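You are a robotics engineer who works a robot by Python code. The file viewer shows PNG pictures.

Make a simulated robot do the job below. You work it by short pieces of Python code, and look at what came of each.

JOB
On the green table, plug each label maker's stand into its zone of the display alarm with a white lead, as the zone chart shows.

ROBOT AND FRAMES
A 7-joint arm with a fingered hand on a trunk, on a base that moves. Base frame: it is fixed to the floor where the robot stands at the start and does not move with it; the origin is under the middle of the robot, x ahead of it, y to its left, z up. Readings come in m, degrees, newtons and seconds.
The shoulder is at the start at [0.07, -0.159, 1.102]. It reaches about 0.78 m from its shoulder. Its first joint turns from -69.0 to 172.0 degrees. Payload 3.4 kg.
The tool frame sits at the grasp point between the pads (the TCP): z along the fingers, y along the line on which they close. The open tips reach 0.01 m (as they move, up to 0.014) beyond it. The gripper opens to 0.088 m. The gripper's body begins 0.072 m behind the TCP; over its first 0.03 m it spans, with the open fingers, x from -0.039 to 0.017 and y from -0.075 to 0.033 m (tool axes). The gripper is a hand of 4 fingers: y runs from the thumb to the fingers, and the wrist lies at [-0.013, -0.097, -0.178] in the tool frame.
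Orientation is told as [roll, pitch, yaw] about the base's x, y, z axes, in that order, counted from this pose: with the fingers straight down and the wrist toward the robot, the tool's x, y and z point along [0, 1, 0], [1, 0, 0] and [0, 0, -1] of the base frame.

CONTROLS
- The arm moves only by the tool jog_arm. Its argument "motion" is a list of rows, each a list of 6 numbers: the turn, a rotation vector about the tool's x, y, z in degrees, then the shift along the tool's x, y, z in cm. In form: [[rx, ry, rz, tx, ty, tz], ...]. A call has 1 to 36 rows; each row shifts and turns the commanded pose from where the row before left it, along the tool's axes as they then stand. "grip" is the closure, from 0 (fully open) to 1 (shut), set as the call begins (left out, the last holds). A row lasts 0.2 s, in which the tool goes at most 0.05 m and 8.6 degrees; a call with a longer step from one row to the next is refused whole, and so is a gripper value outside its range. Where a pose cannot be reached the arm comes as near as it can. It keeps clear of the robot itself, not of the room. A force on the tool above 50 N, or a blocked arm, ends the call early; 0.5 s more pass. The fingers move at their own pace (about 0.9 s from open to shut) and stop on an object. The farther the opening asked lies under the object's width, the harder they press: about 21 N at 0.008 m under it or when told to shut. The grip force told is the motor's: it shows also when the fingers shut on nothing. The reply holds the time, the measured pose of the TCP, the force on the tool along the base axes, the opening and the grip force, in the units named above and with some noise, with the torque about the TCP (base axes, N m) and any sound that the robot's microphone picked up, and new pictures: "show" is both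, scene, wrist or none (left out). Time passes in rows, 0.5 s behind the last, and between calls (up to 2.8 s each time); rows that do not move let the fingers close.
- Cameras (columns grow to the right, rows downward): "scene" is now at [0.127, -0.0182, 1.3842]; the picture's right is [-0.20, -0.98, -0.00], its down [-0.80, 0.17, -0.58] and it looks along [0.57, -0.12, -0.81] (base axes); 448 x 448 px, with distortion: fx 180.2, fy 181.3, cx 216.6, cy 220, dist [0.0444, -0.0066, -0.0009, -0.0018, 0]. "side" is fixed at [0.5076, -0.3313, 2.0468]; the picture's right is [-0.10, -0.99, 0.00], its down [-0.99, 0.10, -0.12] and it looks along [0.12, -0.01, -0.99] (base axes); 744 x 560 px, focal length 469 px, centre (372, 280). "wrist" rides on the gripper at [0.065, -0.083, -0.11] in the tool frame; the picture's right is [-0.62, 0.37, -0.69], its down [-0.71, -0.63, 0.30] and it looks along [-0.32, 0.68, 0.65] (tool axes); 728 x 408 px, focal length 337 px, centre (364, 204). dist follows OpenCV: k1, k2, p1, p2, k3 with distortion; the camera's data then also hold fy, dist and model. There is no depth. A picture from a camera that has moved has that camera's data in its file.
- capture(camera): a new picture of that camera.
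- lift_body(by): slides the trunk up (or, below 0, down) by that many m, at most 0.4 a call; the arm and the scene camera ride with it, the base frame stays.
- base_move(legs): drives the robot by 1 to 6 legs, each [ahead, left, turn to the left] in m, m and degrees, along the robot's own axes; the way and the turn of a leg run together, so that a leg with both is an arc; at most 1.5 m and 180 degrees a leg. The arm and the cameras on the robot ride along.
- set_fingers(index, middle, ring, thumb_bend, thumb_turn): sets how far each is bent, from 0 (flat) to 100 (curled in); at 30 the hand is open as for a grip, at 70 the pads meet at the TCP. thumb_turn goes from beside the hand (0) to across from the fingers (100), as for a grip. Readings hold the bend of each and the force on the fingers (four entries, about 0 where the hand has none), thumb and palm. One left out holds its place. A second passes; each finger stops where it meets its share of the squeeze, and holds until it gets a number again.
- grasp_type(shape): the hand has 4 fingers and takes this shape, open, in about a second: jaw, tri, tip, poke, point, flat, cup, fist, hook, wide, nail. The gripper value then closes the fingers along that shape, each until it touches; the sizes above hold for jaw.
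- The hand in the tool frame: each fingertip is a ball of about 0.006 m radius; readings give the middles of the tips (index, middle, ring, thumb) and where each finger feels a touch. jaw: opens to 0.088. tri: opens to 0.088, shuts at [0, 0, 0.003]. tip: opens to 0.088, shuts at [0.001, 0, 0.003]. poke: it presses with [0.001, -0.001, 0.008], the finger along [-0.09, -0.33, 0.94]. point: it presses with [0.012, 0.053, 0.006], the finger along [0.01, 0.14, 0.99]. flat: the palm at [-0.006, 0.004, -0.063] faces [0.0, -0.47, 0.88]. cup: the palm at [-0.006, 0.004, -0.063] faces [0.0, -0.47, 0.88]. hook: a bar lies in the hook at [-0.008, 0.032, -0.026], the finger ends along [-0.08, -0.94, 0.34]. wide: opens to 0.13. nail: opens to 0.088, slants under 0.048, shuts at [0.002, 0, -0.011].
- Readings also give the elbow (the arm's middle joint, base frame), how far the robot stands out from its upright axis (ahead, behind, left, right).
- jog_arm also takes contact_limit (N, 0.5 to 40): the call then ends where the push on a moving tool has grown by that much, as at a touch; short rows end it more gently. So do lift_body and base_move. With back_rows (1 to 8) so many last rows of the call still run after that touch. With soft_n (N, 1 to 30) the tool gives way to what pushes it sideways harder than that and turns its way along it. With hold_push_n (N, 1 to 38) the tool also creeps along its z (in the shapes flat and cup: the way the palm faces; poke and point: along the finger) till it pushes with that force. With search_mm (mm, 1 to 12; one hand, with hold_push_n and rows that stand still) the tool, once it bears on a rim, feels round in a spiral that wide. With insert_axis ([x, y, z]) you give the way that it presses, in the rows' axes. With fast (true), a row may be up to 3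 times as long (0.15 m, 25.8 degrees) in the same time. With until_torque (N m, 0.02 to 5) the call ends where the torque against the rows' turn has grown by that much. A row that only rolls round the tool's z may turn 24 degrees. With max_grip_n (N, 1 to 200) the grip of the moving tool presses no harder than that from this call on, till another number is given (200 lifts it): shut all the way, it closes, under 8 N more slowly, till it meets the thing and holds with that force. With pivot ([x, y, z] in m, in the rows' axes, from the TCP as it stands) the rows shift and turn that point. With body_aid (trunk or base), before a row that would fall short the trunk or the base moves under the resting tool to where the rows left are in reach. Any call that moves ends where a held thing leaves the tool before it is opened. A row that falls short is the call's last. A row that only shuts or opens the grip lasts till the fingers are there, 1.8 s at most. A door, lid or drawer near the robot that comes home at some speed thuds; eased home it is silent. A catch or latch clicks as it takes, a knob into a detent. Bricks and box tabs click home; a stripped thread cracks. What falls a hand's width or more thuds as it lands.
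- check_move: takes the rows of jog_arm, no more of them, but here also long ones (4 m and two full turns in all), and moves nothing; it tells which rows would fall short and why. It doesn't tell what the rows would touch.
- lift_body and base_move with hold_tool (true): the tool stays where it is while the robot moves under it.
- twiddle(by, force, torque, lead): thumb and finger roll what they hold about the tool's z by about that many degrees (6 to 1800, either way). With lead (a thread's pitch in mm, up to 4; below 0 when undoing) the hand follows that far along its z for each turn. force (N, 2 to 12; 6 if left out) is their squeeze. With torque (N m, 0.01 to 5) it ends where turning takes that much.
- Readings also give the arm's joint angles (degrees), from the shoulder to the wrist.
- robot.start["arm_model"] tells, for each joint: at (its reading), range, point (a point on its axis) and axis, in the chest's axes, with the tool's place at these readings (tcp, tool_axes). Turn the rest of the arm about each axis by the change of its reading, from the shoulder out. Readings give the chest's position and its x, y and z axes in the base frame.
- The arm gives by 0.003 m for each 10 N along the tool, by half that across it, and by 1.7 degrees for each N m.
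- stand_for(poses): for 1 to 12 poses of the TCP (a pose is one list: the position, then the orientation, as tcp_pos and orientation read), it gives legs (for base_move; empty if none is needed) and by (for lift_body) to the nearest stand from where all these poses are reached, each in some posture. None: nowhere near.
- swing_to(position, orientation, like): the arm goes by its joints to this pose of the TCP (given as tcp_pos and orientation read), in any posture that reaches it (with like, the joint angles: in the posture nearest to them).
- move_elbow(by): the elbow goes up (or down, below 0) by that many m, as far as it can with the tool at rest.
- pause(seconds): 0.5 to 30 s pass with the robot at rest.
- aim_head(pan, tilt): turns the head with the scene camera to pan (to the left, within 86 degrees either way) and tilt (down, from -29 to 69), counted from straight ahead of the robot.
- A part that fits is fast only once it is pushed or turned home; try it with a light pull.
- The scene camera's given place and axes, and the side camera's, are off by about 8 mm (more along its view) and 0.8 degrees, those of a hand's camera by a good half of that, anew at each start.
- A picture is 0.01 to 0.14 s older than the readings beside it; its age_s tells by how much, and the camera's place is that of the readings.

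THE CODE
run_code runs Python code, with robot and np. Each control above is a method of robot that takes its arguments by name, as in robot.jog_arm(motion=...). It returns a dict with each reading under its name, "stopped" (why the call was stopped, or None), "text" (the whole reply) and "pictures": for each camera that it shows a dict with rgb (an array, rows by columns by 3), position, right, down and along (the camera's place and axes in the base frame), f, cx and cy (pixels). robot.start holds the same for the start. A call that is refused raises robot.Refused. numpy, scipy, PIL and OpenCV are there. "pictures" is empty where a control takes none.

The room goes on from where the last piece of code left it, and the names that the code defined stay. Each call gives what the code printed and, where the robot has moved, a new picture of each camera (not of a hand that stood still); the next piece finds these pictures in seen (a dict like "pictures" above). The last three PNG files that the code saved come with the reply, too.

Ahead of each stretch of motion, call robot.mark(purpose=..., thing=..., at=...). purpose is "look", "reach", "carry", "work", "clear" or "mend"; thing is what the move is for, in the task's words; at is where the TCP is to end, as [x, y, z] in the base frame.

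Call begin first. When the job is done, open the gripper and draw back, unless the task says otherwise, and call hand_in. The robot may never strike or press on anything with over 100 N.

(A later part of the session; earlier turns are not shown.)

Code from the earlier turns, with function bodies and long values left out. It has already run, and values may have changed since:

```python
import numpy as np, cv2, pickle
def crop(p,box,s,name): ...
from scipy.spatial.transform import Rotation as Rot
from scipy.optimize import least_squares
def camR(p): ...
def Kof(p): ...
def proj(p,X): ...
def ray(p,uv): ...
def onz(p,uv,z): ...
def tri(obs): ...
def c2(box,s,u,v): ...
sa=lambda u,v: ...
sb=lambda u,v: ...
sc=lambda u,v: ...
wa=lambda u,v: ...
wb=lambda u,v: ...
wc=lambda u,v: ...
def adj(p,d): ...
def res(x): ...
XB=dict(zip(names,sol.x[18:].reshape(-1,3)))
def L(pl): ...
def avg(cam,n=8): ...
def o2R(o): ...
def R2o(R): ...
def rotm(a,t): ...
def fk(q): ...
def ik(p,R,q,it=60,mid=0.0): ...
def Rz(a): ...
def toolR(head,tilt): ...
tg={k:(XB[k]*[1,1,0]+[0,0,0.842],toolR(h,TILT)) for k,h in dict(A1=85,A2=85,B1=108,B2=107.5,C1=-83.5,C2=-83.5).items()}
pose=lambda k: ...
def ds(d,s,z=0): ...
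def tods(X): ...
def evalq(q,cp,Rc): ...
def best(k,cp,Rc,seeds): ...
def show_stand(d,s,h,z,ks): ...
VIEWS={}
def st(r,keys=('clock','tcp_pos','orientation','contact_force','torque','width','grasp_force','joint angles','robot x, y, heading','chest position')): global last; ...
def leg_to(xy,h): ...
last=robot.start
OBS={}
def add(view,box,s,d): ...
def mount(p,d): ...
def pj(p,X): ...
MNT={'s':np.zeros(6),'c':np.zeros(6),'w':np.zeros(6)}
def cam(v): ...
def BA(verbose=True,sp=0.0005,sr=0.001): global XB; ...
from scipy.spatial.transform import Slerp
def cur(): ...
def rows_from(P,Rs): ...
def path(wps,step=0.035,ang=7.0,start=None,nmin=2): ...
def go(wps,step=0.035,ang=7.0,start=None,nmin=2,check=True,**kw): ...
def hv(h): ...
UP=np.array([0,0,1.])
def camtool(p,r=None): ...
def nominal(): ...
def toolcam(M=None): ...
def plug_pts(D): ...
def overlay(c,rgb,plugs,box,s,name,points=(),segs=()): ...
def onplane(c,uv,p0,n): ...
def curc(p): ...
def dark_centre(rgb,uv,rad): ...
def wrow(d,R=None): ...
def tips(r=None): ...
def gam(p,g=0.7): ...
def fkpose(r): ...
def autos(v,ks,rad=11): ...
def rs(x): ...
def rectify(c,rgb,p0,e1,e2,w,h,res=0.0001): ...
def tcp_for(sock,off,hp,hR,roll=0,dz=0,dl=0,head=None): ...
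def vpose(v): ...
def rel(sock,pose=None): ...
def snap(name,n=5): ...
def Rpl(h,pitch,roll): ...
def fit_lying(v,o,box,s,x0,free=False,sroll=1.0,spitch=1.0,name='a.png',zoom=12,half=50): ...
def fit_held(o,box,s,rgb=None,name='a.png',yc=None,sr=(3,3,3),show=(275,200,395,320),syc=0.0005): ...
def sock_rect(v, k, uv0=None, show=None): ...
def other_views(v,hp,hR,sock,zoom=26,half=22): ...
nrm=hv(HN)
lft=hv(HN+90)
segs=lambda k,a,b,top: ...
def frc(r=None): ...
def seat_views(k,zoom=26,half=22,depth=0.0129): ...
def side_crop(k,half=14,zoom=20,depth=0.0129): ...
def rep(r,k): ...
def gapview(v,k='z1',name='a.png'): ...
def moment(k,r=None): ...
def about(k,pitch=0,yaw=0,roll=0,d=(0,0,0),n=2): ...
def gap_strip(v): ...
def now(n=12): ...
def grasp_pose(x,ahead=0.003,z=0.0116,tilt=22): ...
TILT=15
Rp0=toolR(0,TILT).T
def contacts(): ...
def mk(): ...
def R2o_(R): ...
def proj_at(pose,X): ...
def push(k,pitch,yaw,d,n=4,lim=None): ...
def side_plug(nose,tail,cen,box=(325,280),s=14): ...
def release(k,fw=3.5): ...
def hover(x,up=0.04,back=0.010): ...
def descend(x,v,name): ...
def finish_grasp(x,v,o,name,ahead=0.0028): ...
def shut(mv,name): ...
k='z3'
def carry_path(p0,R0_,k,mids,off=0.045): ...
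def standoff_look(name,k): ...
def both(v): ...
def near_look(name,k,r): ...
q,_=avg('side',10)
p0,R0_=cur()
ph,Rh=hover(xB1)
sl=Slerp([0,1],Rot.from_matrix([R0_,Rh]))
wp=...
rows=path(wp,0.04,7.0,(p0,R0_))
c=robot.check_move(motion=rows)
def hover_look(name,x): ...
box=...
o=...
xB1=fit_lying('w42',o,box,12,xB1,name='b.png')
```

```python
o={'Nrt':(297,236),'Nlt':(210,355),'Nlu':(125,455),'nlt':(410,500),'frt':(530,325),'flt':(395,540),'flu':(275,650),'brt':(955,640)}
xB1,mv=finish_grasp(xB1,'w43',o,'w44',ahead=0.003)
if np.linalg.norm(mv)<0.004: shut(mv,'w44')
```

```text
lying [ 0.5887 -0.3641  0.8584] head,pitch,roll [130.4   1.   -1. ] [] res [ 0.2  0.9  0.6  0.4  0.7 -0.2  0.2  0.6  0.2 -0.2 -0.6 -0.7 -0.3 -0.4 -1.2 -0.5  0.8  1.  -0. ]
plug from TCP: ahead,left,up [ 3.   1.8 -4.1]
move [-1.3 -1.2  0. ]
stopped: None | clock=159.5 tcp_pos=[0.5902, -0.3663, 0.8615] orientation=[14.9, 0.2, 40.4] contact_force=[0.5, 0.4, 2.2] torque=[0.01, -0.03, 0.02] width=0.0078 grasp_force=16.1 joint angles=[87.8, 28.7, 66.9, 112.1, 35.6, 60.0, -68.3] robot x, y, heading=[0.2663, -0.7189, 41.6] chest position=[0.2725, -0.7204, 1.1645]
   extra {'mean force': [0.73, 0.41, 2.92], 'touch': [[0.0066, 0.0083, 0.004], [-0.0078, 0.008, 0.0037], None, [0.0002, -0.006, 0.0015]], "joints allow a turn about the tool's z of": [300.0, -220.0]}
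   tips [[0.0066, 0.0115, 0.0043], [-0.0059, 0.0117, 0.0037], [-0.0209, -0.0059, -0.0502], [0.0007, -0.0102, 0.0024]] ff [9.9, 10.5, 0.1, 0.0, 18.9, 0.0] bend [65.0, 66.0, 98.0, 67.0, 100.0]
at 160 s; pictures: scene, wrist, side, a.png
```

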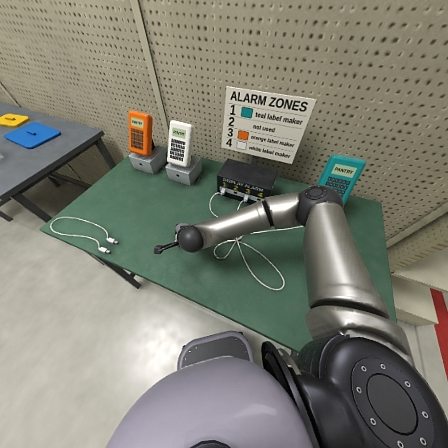

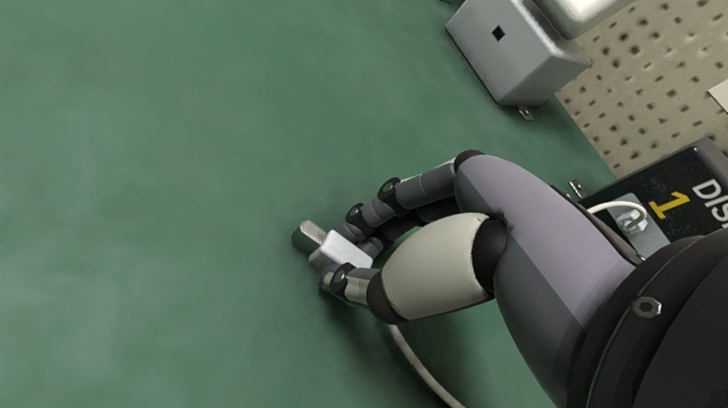

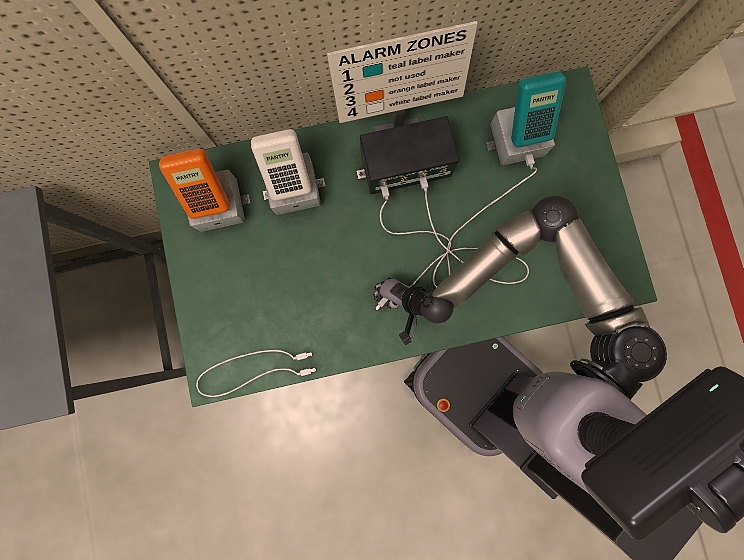

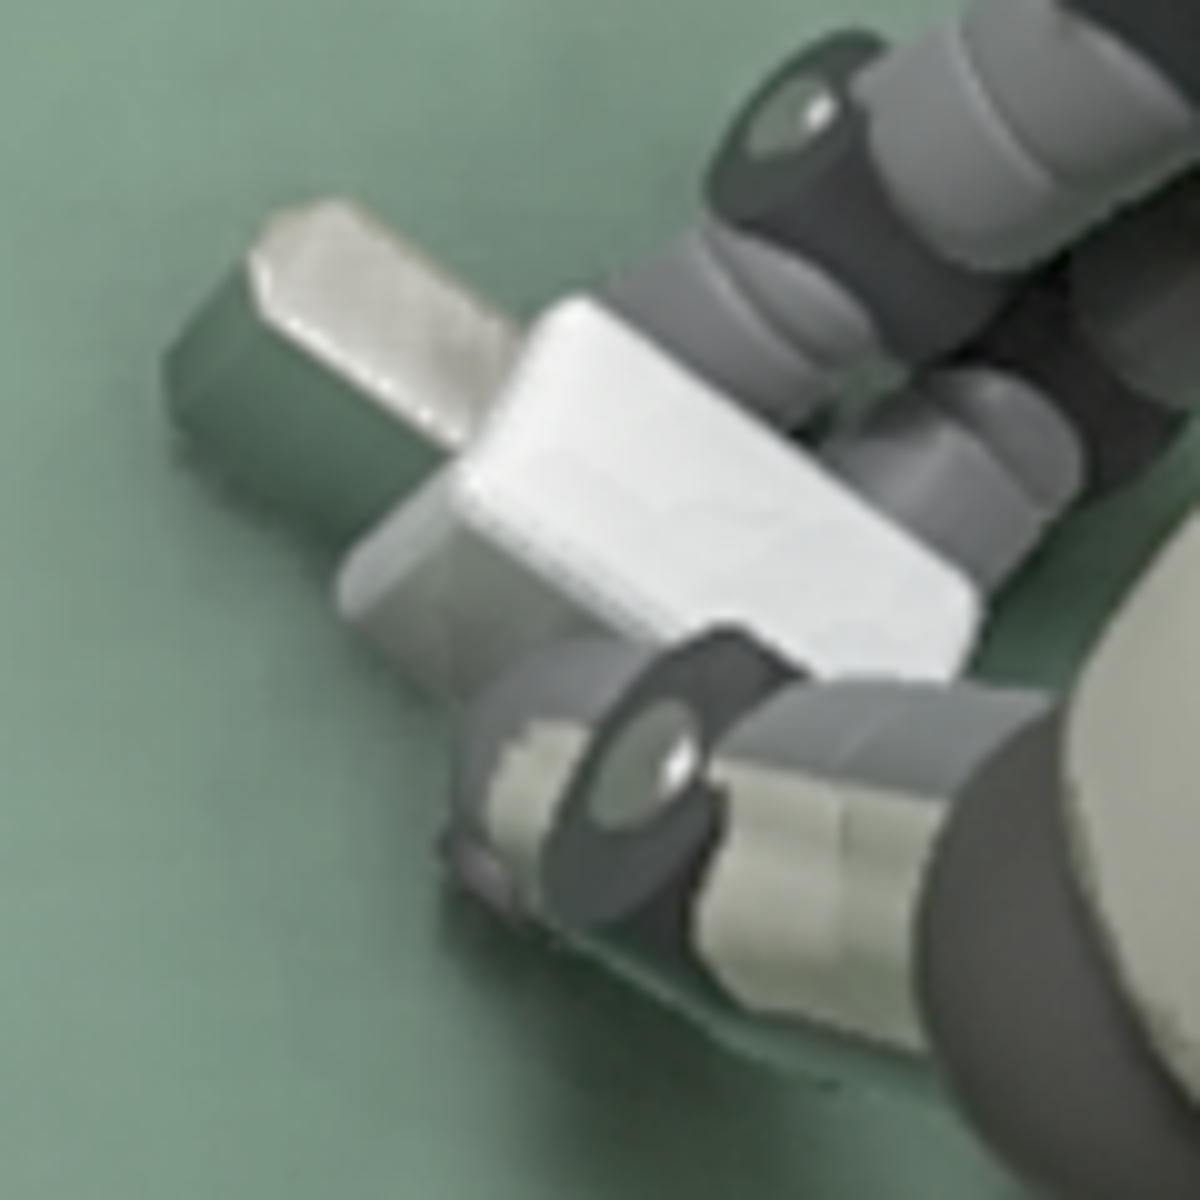

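```python
o={'Nrt':(342,192),'Nlt':(262,315),'Nlu':(170,432),'nlt':(465,452),'frt':(572,275),'flt':(450,490),'flu':(325,608),'brt':(992,582)}
hp,hR=fit_held(o,(275,200),10,gam(VIEWS['w44'],0.6),'a.png',sr=(8,8,8),syc=0.0007); contacts()
hR0=Rp0@Rot.from_euler('z',4.5,degrees=True).as_matrix(); hp0=np.array([0.001,0,0.003]); 
for kk in ['z4','sockO','sockW']:
    p_,R_=tcp_for(XB[kk],-0.024,hp0,hR0,roll=90); Q=Rot.from_rotvec(np.radians(3)*lft).as_matrix(); tg[kk]=(p_,Q@R_)
    tg[kk+'s']=tcp_for(XB[kk],0.045,hp0,hR0,roll=90,dz=0.007)
for d,s,h,z in [(-0.21,-0.52,35,1.163),(-0.21,-0.55,35,1.163),(-0.21,-0.58,35,1.163),(-0.21,-0.58,42,1.163),(-0.21,-0.55,42,1.14),(-0.21,-0.61,42,1.163)]:
    show_stand(d,s,h,z,['sockOs','sockO','C1','C2','sockWs','sockW','z4s','z4'])
```

```text
held: centre [1.8 0.7 2.6] nose [26.5 -0.1  9.8] roll,pitch(down+),yaw [2.3 1.4 1.8] res [-0.8  2.   0.3 -0.5 -0.  -2.  -0.   0.3  0.   0.5  0.4 -0.8 -0.3  1.2  0.8 -0.6 -0.1  0.3  0.2  0.2]
   i [ 4.8 -7.7  0.3]
   m [-9.1 -7.1 -3.5]
   t [-1.6  6.8  0.3]
stand -0.21 -0.52 35 1.163 [ 0.2331 -0.4025  1.163 ]
   sockOs marg 60 cl 0.25 [77. 37. 79. 77. 88. 18.  1.] [ 0.21 -0.6   1.11]
   sockO marg 48 cl 0.24 [ 68.  28.  99.  50. 112.  33. -37.] [ 0.2  -0.56  1.07]
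   C1 marg 35 cl 0.23 [ 82.  20.  77.  88. 123.  80. 100.] [ 0.2  -0.51  1.12]
   C2 marg 38 cl 0.19 [ 80.  20.  78.  94. 120.  77. 107.] [ 0.2  -0.51  1.11]
   sockWs marg 42 cl 0.28 [ 77.  73.  75. 102. 118.  17. -39.] [ 0.17 -0.76  1.13]
   sockW marg 37 cl 0.27 [ 61.  65.  99.  80. 127.  33. -52.] [ 0.18 -0.73  1.1 ]
   z4s marg 28 cl 0.24 [131. 119.  46.  70. 128.  78. -90.] [ 0.02 -0.86  1.07]
   z4 none
stand -0.21 -0.55 35 1.163 [ 0.2368 -0.4323  1.163 ]
   sockOs marg 54 cl 0.25 [76. 31. 82. 70. 90. 20. -1.] [ 0.21 -0.6   1.1 ]
   sockO marg 37 cl 0.22 [ 69.  20. 101.  39. 113.  35. -41.] [ 0.19 -0.55  1.07]
   C1 marg 33 cl 0.22 [ 81.  14.  78.  79. 123.  82.  99.] [ 0.19 -0.52  1.11]
   C2 marg 36 cl 0.21 [ 78.  14.  80.  86. 120.  79. 106.] [ 0.18 -0.52  1.1 ]
   sockWs marg 44 cl 0.28 [ 87.  67.  64. 100. 118.  12. -34.] [ 0.19 -0.77  1.14]
   sockW marg 40 cl 0.27 [ 63.  60.  98.  78. 124.  32. -48.] [ 0.19 -0.74  1.09]
   z4s marg 28 cl 0.24 [121. 115.  46.  77. 136.  68. -90.] [ 0.03 -0.9   1.1 ]
   z4 none
stand -0.21 -0.58 35 1.163 [ 0.2404 -0.4621  1.163 ]
   sockOs marg 48 cl 0.23 [75. 25. 84. 62. 92. 21. -5.] [ 0.2  -0.6   1.09]
   sockO marg 9 cl 0.19 [ 72.   4. 106.  11. 119.  41. -56.] [ 0.15 -0.51  1.08]
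   C1 marg 28 cl 0.21 [ 77.   8.  83.  69. 120.  87.  98.] [ 0.17 -0.52  1.1 ]
   C2 marg 31 cl 0.21 [ 77.   8.  83.  77. 119.  83. 104.] [ 0.17 -0.52  1.1 ]
   sockWs marg 47 cl 0.28 [ 89.  61.  61.  97. 114.  10. -26.] [ 0.2  -0.77  1.15]
   sockW marg 44 cl 0.27 [ 65.  55.  97.  75. 120.  31. -44.] [ 0.2  -0.75  1.09]
   z4s marg 28 cl 0.24 [129. 119.  44.  82. 127.  68. -83.] [ 0.02 -0.92  1.07]
   z4 marg 4 cl 0.25 [166. 109.  11.  57. 130.  75. -86.] [ 0.1  -0.88  1.07]
stand -0.21 -0.58 42 1.163 [ 0.2404 -0.4621  1.163 ]
   sockOs marg 59 cl 0.25 [77. 36. 80. 70. 87. 18.  4.] [ 0.22 -0.6   1.11]
   sockO marg 38 cl 0.23 [ 69.  26. 101.  40. 113.  33. -39.] [ 0.2  -0.55  1.07]
   C1 marg 33 cl 0.23 [ 80.  19.  79.  77. 123.  82.  99.] [ 0.19 -0.52  1.11]
   C2 marg 36 cl 0.22 [ 78.  18.  82.  84. 120.  79. 106.] [ 0.19 -0.51  1.1 ]
   sockWs marg 43 cl 0.28 [ 94.  72.  56. 101. 115.   9. -28.] [ 0.2  -0.77  1.15]
   sockW marg 38 cl 0.27 [ 63.  66.  96.  80. 126.  28. -46.] [ 0.2  -0.75  1.1 ]
   z4s marg 23 cl 0.23 [115. 124.  54.  81. 133.  67. -87.] [ 0.02 -0.91  1.09]
   z4 marg 27 cl 0.25 [143. 112.  33.  57. 131.  76. -88.] [ 0.1  -0.87  1.08]
stand -0.21 -0.55 42 1.14 [ 0.2368 -0.4323  1.14  ]
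   sockOs marg 64 cl 0.26 [81. 44. 78. 80. 84. 19.  9.] [ 0.22 -0.6   1.1 ]
   sockO marg 51 cl 0.25 [ 72.  36.  96.  55. 111.  31. -30.] [ 0.21 -0.57  1.07]
   C1 marg 35 cl 0.24 [ 84.  26.  78.  88. 125.  80. 102.] [ 0.21 -0.52  1.11]
   C2 marg 38 cl 0.21 [ 82.  24.  80.  94. 122.  77. 109.] [ 0.2  -0.51  1.1 ]
   sockWs marg 38 cl 0.28 [103.  79.  49. 106. 118.  13. -32.] [ 0.19 -0.77  1.14]
   sockW marg 34 cl 0.28 [ 68.  73.  91.  85. 130.  29. -48.] [ 0.2  -0.74  1.1 ]
   z4s marg 22 cl 0.23 [115. 125.  60.  78. 131.  74. -87.] [ 0.02 -0.88  1.07]
   z4 marg 29 cl 0.25 [141. 111.  39.  52. 131.  82. -89.] [ 0.1  -0.84  1.06]
stand -0.21 -0.61 42 1.163 [ 0.244  -0.4918  1.163 ]
   sockOs marg 53 cl 0.24 [76. 30. 83. 62. 91. 20. -1.] [ 0.21 -0.6   1.1 ]
   sockO marg 14 cl 0.21 [ 72.  11. 100.  16. 124.  38. -52.] [ 0.16 -0.52  1.08]
   C1 marg 31 cl 0.22 [ 81.  12.  78.  67. 126.  84.  96.] [ 0.17 -0.52  1.11]
   C2 marg 33 cl 0.21 [ 77.  12.  83.  74. 120.  82. 104.] [ 0.17 -0.52  1.1 ]
   sockWs marg 45 cl 0.28 [ 96.  65.  52.  99. 110.   6. -18.] [ 0.21 -0.77  1.16]
   sockW marg 42 cl 0.27 [ 65.  61.  96.  77. 122.  28. -42.] [ 0.21 -0.76  1.1 ]
   z4s marg 24 cl 0.23 [113. 123.  53.  87. 133.  62. -84.] [ 0.03 -0.94  1.09]
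   z4 marg 29 cl 0.25 [141. 113.  33.  63. 131.  71. -84.] [ 0.09 -0.9   1.08]
at 160 s; pictures: a.png
```

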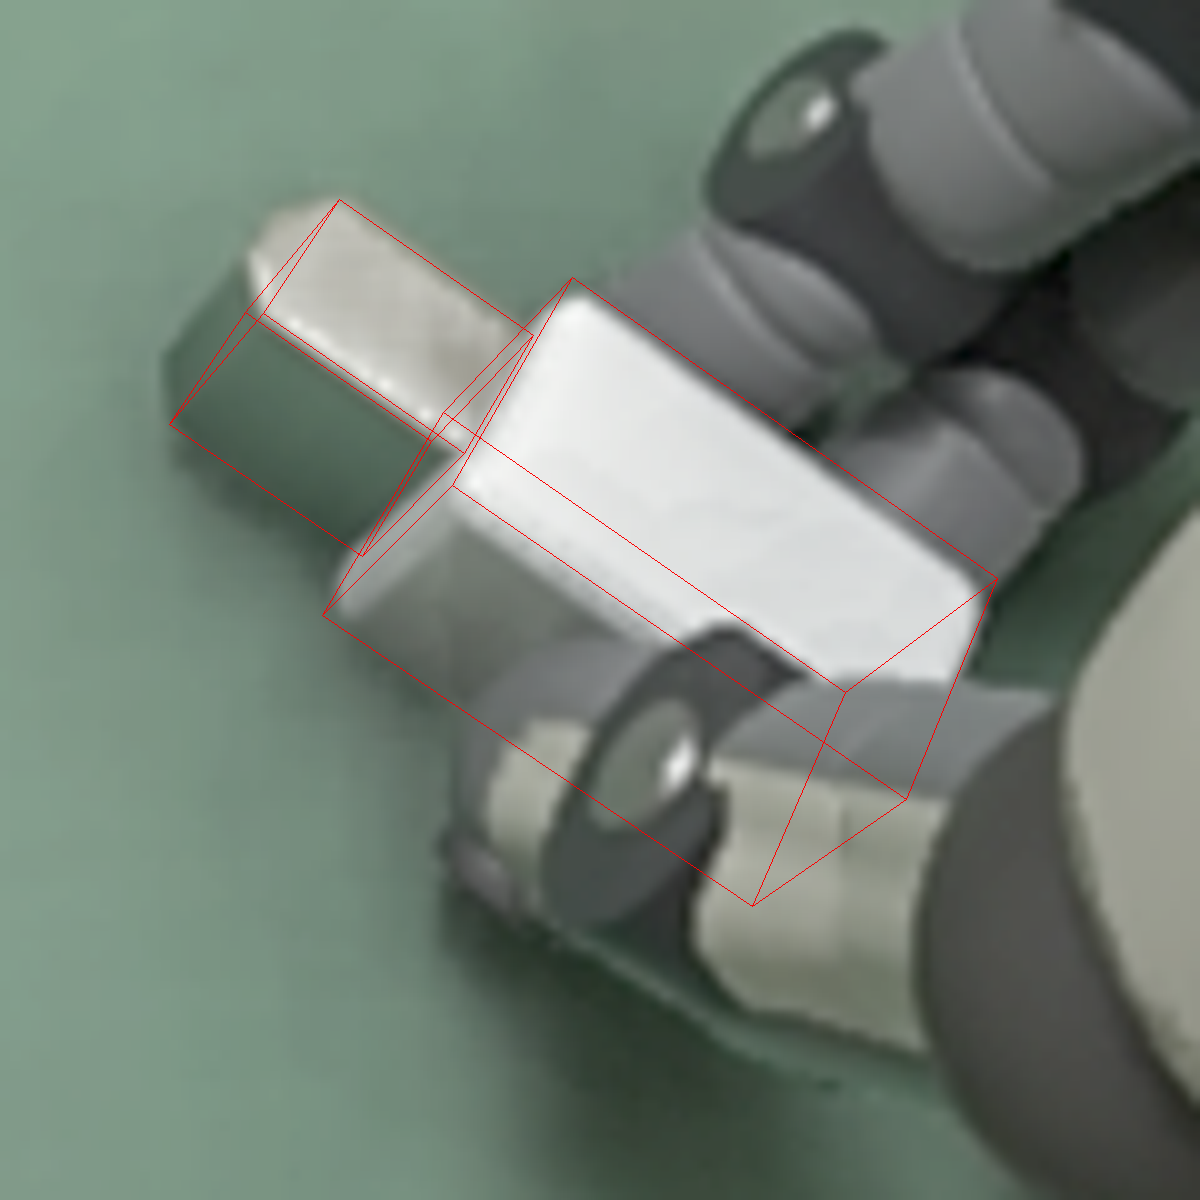

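```python
k='sockO'; bt=ds(-0.21,-0.565); hb=49.5
x_,y_,h_=last['robot x, y, heading']
pS,RS=tcp_for(XB[k],0.045,hp,hR,roll=90,dz=0.007)
pA=pS-0.075*nrm-0.03*lft+0.04*UP
Q=Rz(h_-hb); pB=Q@(pA-np.r_[bt[:2],0])+[x_,y_,0]; RB=Q@RS
p0,R0_=vpose('w44'); sl=Slerp([0,1],Rot.from_matrix([R0_,RB])); print(tods(p0),tods(pB),tods(pA))
wp=[(p0+[0,0,0.028],R0_),(p0+0.3*(pB-p0)+[0,0,0.07],sl(0.3).as_matrix()),(p0+0.7*(pB-p0)+[0,0,0.045],sl(0.75).as_matrix()),(pB,RB)]
rows=path(wp,0.03,6.5,(p0,R0_)); c=robot.check_move(motion=rows); print(len(rows),c['text'])
if 'short' not in c['text']:
    robot.mark(purpose='carry',thing="white lead's plug to the orange label maker's stand",at=tcp_for(XB[k],0.0,hp,hR,roll=90)[0].round(4).tolist())
    r=st(robot.jog_arm(motion=rows,show='wrist')); tips()
    snap('w45'); crop(gam(VIEWS['w45'],0.6),(275,200,395,320),10,'a.png')
    q,_=avg('side',6); crop(gam(q,0.8),(330,160,560,330),5,'b.png')
```

```text
[ 0.15   -0.5285  0.862 ] [ 0.3181 -0.5402  0.9431] [ 0.2775 -0.1966  0.9431]
26 every row is in reach
fingertips at the last pose, as now bent (base frame): [[0.764, -0.358, 0.931], [0.751, -0.354, 0.931], [0.722, -0.4, 0.951], [0.758, -0.357, 0.952]]
stopped: None | clock=165.3 tcp_pos=[0.7574, -0.359, 0.9409] orientation=[-25.8, 86.8, -133.0] contact_force=[0.0, 0.5, 0.0] torque=[0.03, -0.03, 0.01] width=0.0077 grasp_force=14.8 joint angles=[63.8, 49.3, 101.4, 104.1, 45.6, 40.6, 36.3] robot x, y, heading=[0.2663, -0.7189, 41.6] chest position=[0.272, -0.7204, 1.1625]
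   extra {'touch': [[0.007, 0.0069, 0.0043], [-0.008, 0.0079, 0.0023], None, [0.0004, -0.0077, 0.003]], "joints allow a turn about the tool's z of": [130.0, -330.0]}
   tips [[0.0066, 0.0115, 0.0043], [-0.0082, 0.0113, 0.0026], [-0.021, -0.0038, -0.0545], [0.0005, -0.01, 0.003]] ff [7.4, 6.7, 0.0, 0.1, 14.1, 0.1] bend [65.0, 66.0, 100.0, 67.0, 100.0]
at 165 s; pictures: scene, wrist, side, a.png, b.png
```

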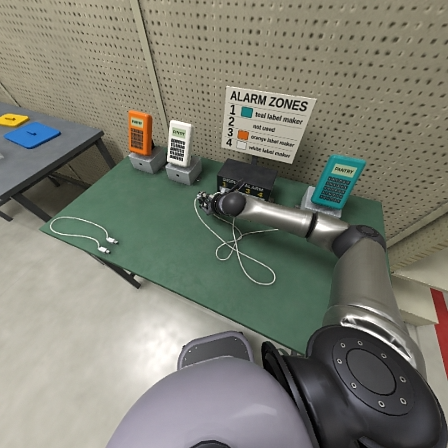

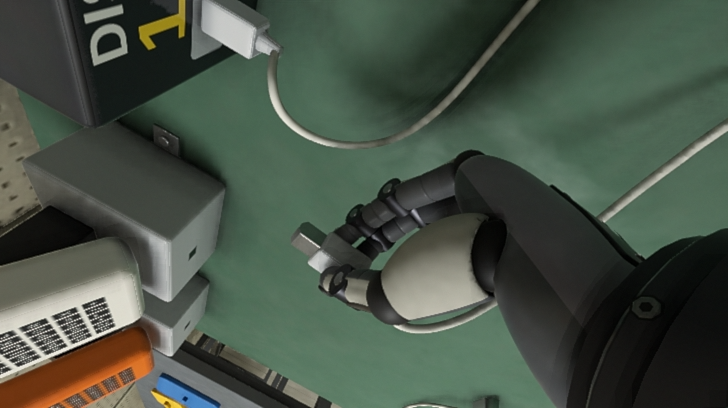

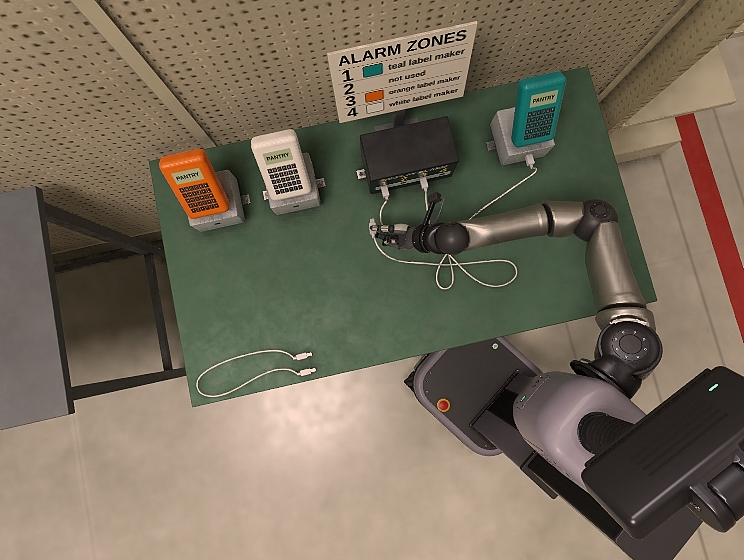

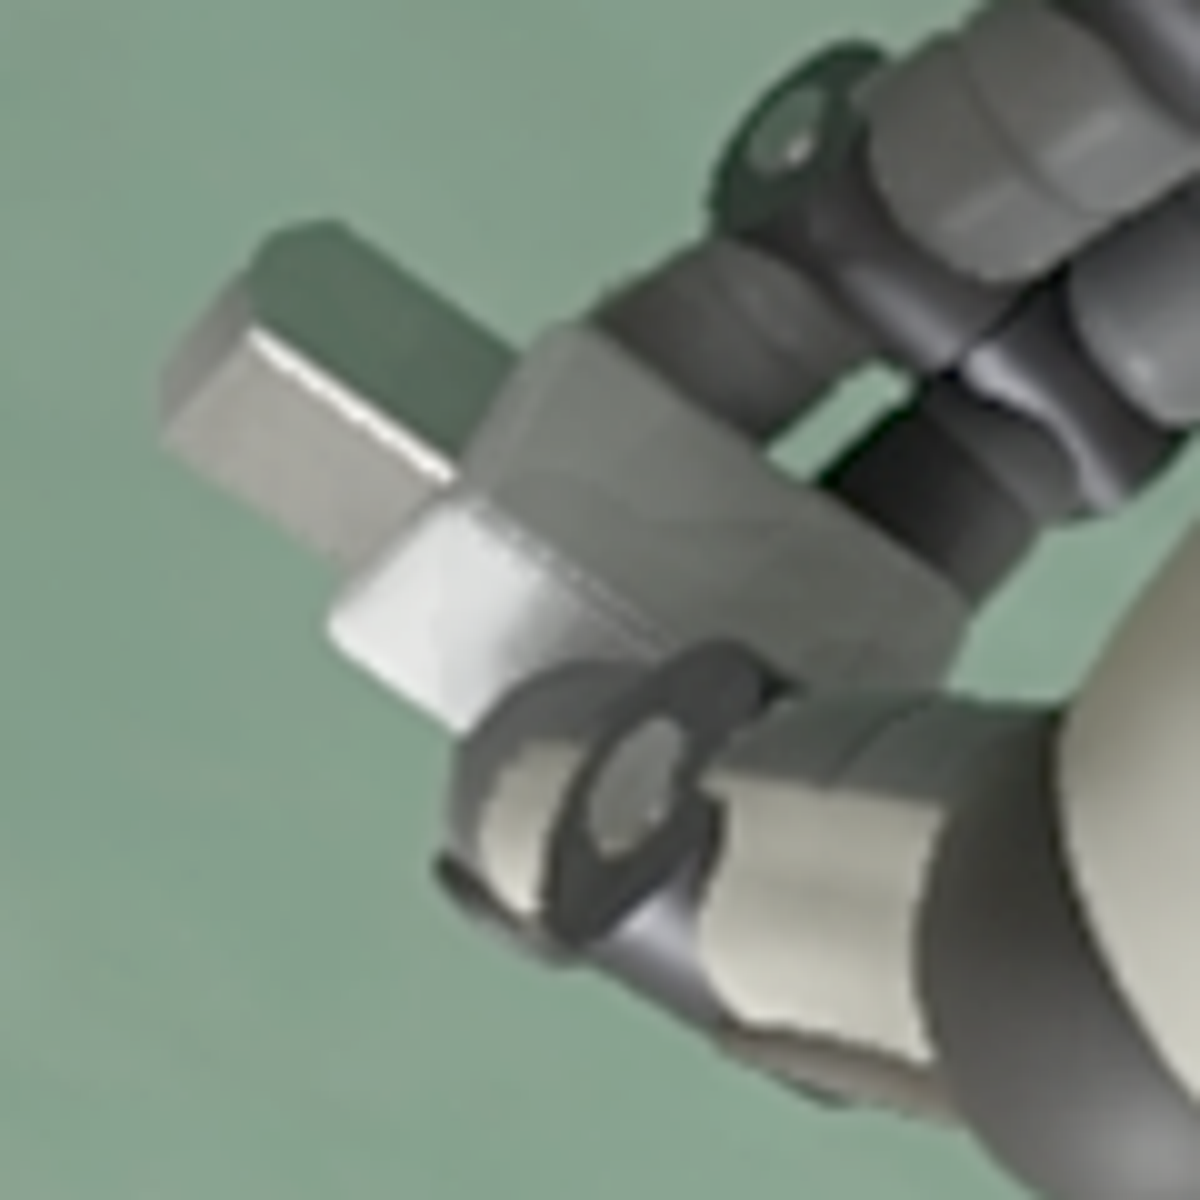

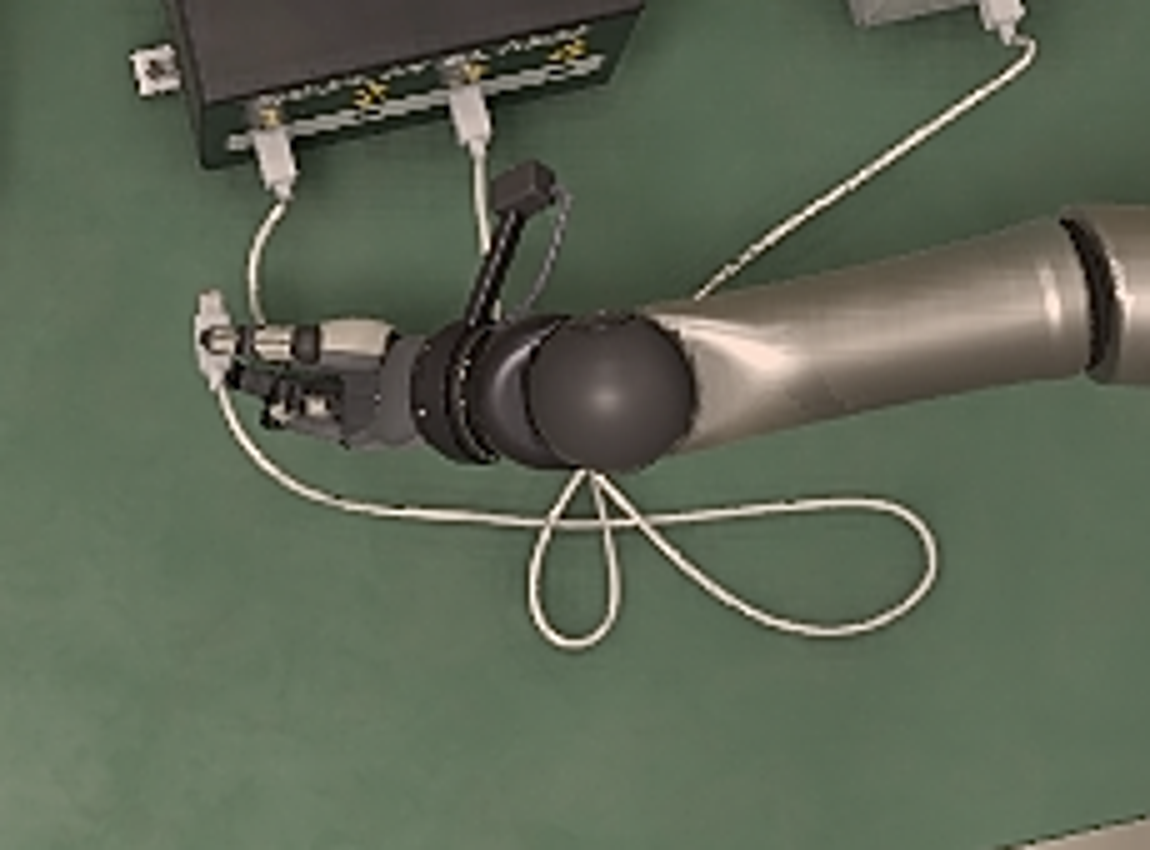

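```python
lg=leg_to(bt,hb); print(lg)
r=st(robot.base_move(legs=[lg],contact_limit=5.0)); tips()
snap('w46'); crop(gam(VIEWS['w46'],0.6),(275,200,395,320),10,'a.png')
q,_=avg('side',6); crop(gam(q,0.8),(200,150,560,330),3,'b.png')
```

```text
[0.17469324728462093, 0.21025055709096965, 7.899999999999999]
stopped: None | clock=171.1 tcp_pos=[0.6752, -0.0232, 0.9412] orientation=[-24.5, 86.7, -123.7] contact_force=[0.7, 0.1, -0.6] torque=[0.07, -0.04, 0.03] width=0.0077 grasp_force=14.9 joint angles=[63.9, 49.3, 101.4, 104.1, 45.7, 40.5, 36.2] robot x, y, heading=[0.244, -0.4476, 50.1] chest position=[0.2434, -0.4492, 1.1636]
   extra {'touch': [[0.0069, 0.0072, 0.0031], [-0.0074, 0.0075, 0.0036], None, [-0.0007, -0.0072, 0.0023]]}
   tips [[0.0066, 0.0115, 0.0043], [-0.0067, 0.0108, 0.0031], [-0.021, -0.0038, -0.0545], [0.0005, -0.01, 0.003]] ff [7.3, 7.7, 0.0, 0.1, 14.8, 0.1] bend [65.0, 66.0, 100.0, 67.0, 100.0]
at 171 s; pictures: scene, wrist, side, a.png, b.png
```

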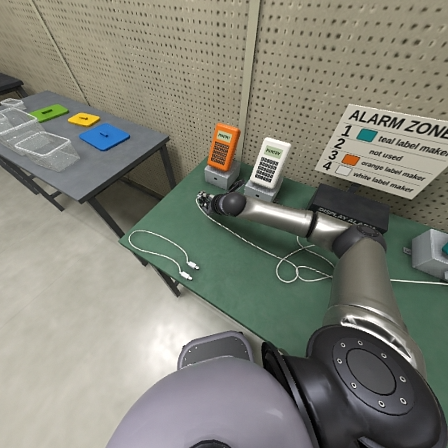

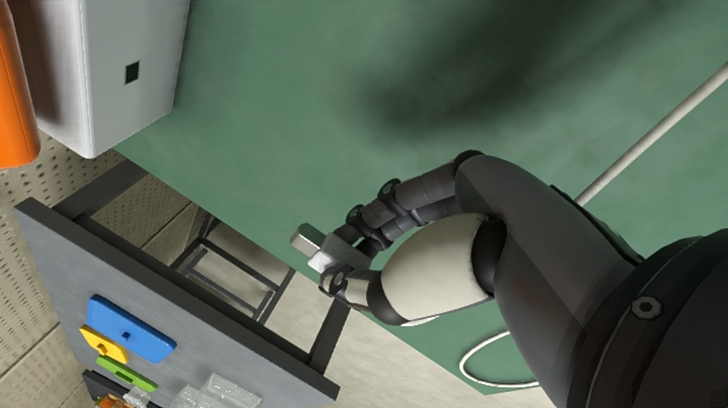

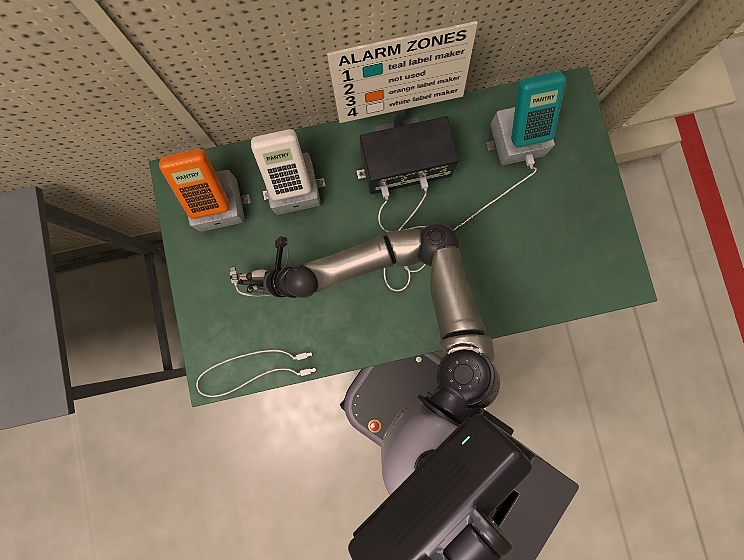

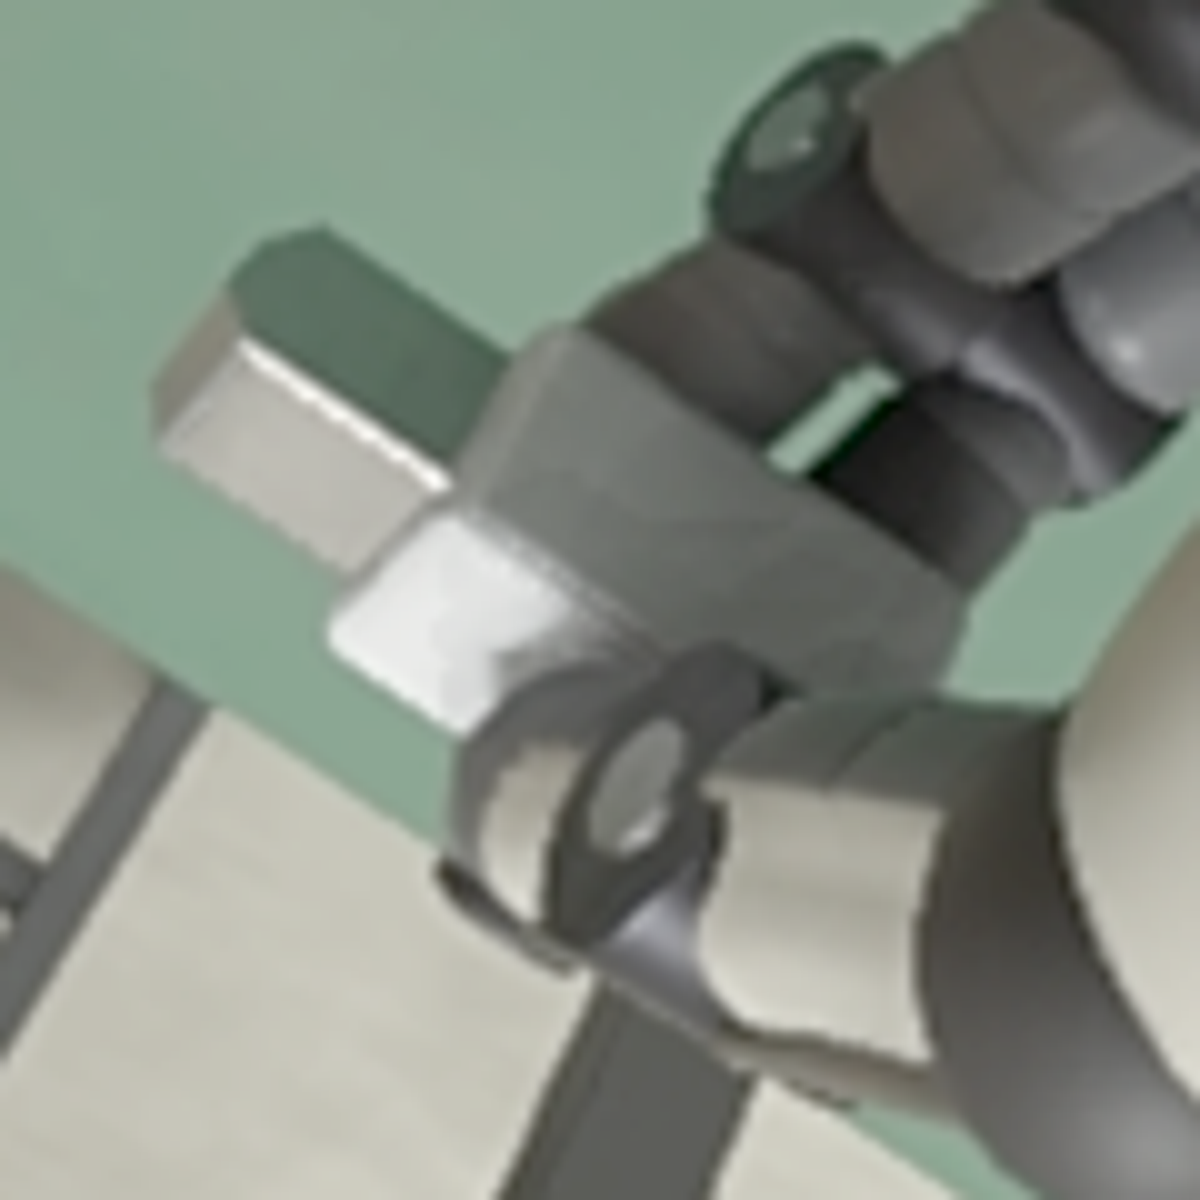

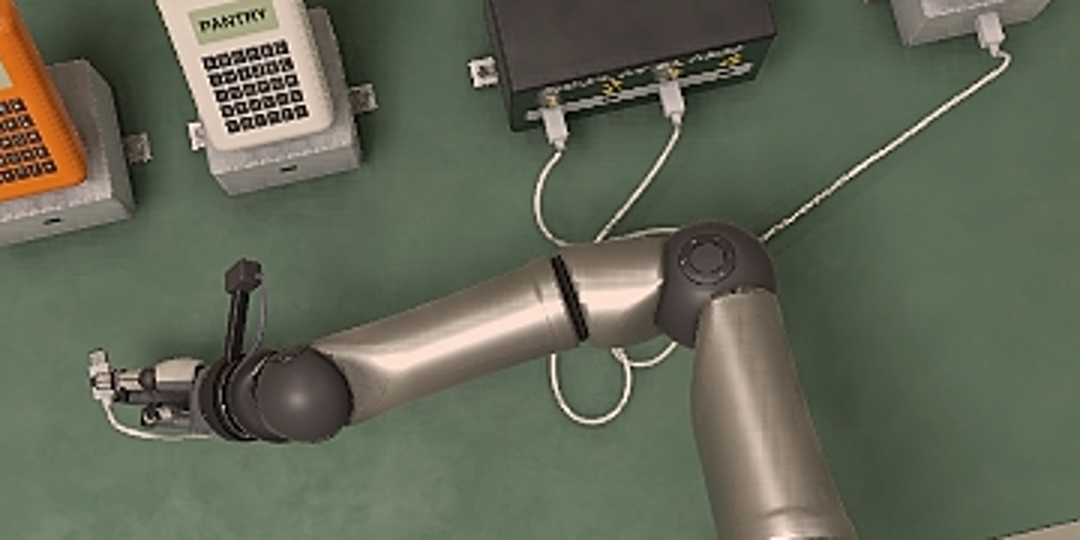

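```python
OBS['sockO']['w46']=sock_rect('w46','sockO'); OBS['sockW']['w45']=sock_rect('w45','sockW')
BA(verbose=['sockO','sockW'],sp=0.001,sr=0.001)
qs,_=avg('side',8); cs=mount(qs,MNT['s']); qc,_=avg('scene',8); cc=mount(qc,MNT['c'])
cw=cam('w46')
overlay(cs,gam(qs,0.8),[],(230,120,340,270),8,'a.png',points=[cw['position'],XB['sockW']])
overlay(cc,gam(qc,0.8),[],(195,115,305,225),10,'b.png',points=[cw['position'],XB['sockW']])
print(tods(cw['position']))
```

```text
w46 sockO size 13.0 9.1 shift px [-1.7 -1. ]
w45 sockW size 12.0 9.3 shift px [-0.1  0.3]
rms 0.5230950389278218 
mount {'s': array([ 0.0014, -0.0011,  0.0056, -0.002 , -0.003 , -0.0011]), 'c': array([ 0.0031,  0.0011,  0.0081,  0.0038, -0.0052,  0.0026]), 'w': array([ 0.0026, -0.0007, -0.011 , -0.0059,  0.0032, -0.0064])} 
sd w [0.0005 0.0005 0.0007 0.0015 0.0011 0.0014]
sockO [0.8214 0.0271 0.8951] [1.  0.9 0.8] {'s0': 0.2, 'c0': 0.1, 'c1': 0.1, 'w2': 0.1, 'w46': 0.0}
sockW [ 0.8463 -0.1714  0.8955] [0.6 0.5 0.6] {'s0': 0.2, 'c0': 0.1, 'w0': 0.1, 'w1': 0.1, 'c1': 0.2, 'w2': 0.1, 'w3': 0.1, 'w4': 0.1, 'w5': 0.1, 'w16': 0.2, 'w45': 0.0}
Atl [ 0.8722 -0.3627  0.9588] [1.4 1.1 0.9] {'s0': 1.8, 'c0': 1.7, 'w0': 0.3, 'w1': 0.7, 'c1': 0.6, 'w3': 0.6}
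[ 0.3082 -0.3267  1.035 ]
at 171 s; pictures: a.png, b.png
```

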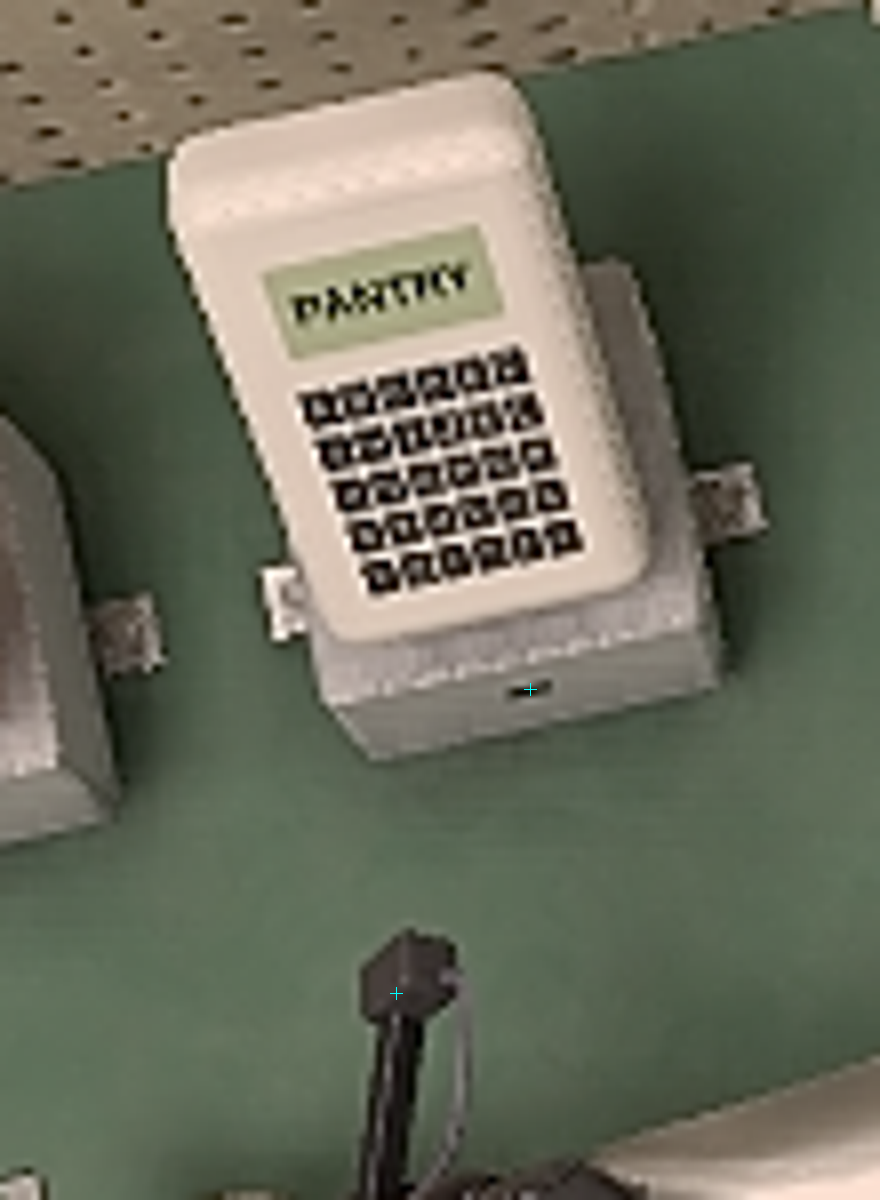

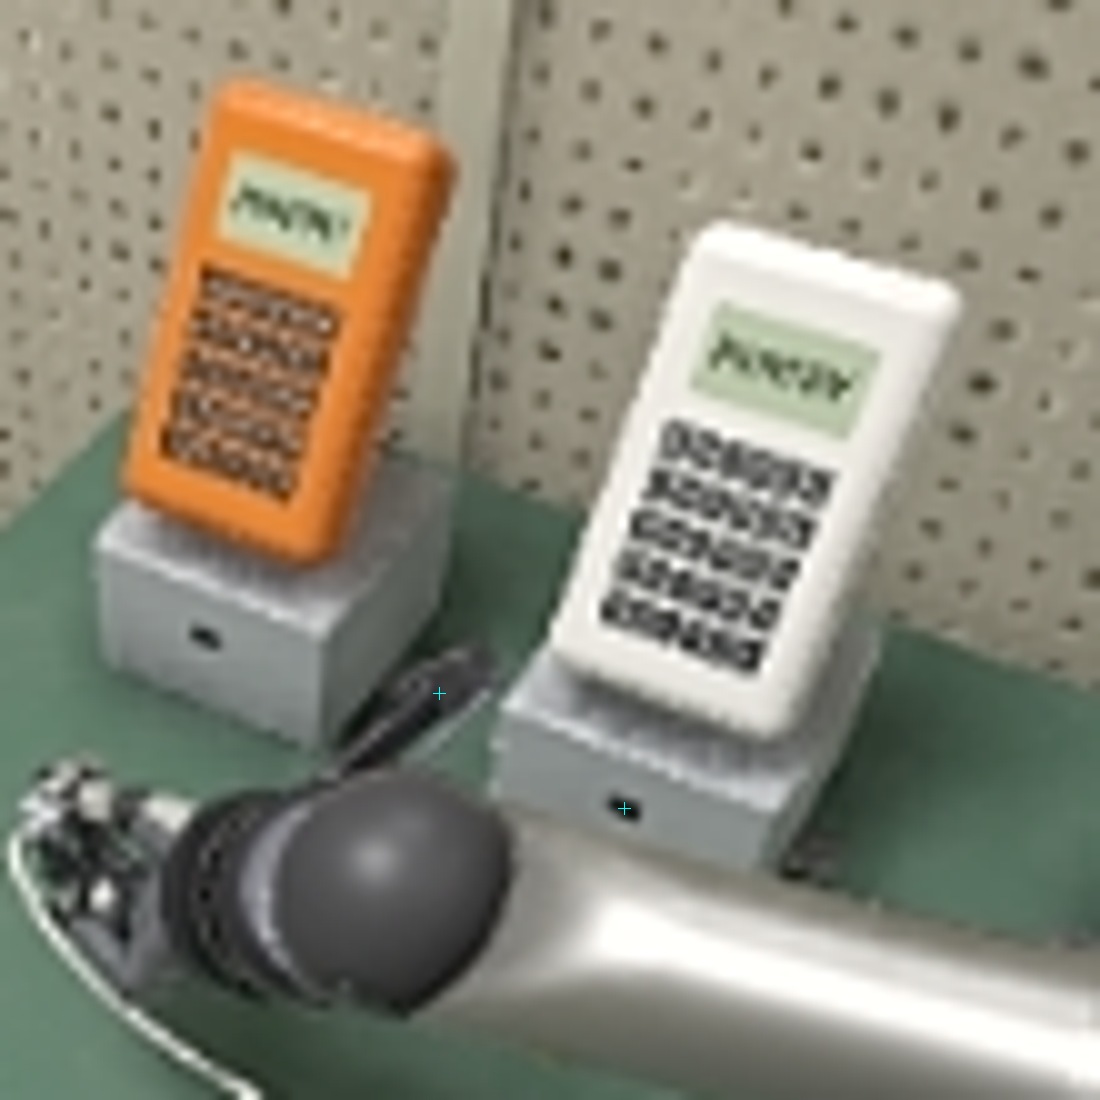

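```python
def tri2(a,b):
    ua,ub=c2((230,120),8,*a),c2((195,115),10,*b)
    so=least_squares(lambda X:np.r_[pj(cs,X)[0]-ua,pj(cc,X)[0]-ub],XB['sockW']+[0.03,0,0.1]); return tods(so.x).round(4),np.abs(so.fun).max().round(1)
for n_,a,b in [('lcdTL',(262,270),(722,300)),('lcdTR',(482,225),(882,350)),('lcdBR',(505,315),(845,440)),('lcdBL',(290,362),(688,392)),('kBL',(370,598),(597,620)),('kBR',(587,548),(752,678)),('BL',(335,640),(552,655)),('BR',(645,580),(785,738)),('standTL',(327,705),(500,715)),('standTR',(700,622),(792,812))]: print(n_,tri2(a,b))
o={'Nrt':(325,222),'Nlt':(240,348),'Nlu':(157,450),'nlt':(452,487),'frt':(553,305),'flt':(445,520),'flu':(315,642),'brt':(980,588)}
hp,hR=fit_held(o,(275,200),10,gam(VIEWS['w46'],0.6),'a.png',sr=(8,8,8),syc=0.0007); contacts()
p_,R_=tcp_for(XB[k],-0.0129,hp,hR,roll=90); tc=toolcam()['position']
print('camera seated',tods(p_+R_@tc)); Q=Rot.from_rotvec(np.radians(3)*lft).as_matrix(); print('camera pushed',tods(p_+0.003*nrm+Q@R_@tc)); print('wrist',tods(p_+R_@[-0.013,-0.097,-0.178]))
```

```text
lcdTL (array([ 0.5028, -0.3354,  1.0678]), np.float64(0.1))
lcdTR (array([ 0.502 , -0.3953,  1.0679]), np.float64(0.4))
lcdBR (array([ 0.4868, -0.3944,  1.0419]), np.float64(0.1))
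lcdBL (array([ 0.4874, -0.334 ,  1.0403]), np.float64(0.2))
kBL (array([ 0.4415, -0.3322,  0.9685]), np.float64(0.2))
kBR (array([ 0.4424, -0.3968,  0.9678]), np.float64(0.3))
BL (array([ 0.4388, -0.3167,  0.9464]), np.float64(0.5))
BR (array([ 0.4339, -0.4123,  0.954 ]), np.float64(0.8))
standTL (array([ 0.4293, -0.3048,  0.9156]), np.float64(0.1))
standTR (array([ 0.4259, -0.4245,  0.9285]), np.float64(0.9))
held: centre [1.4 0.3 3.6] nose [26.1 -1.3 10.5] roll,pitch(down+),yaw [-0.   0.6  3.6] res [-1.1  1.4  1.8  0.2 -0.3 -0.  -0.3 -0.9  0.6 -0.8 -1.1  0.1 -0.4 -1.   0.8  0.4 -0.5 -0.   0.1  0.5]
   i [ 4.7 -7.2  1.9]
   m [-8.9 -6.6 -2.4]
   t [-1.9  7.6  0.7]
camera seated [ 0.4499 -0.3012  0.9824]
camera pushed [ 0.4574 -0.3012  0.9802]
wrist [ 0.3569 -0.3359  0.9961]
at 171 s; pictures: a.png
```

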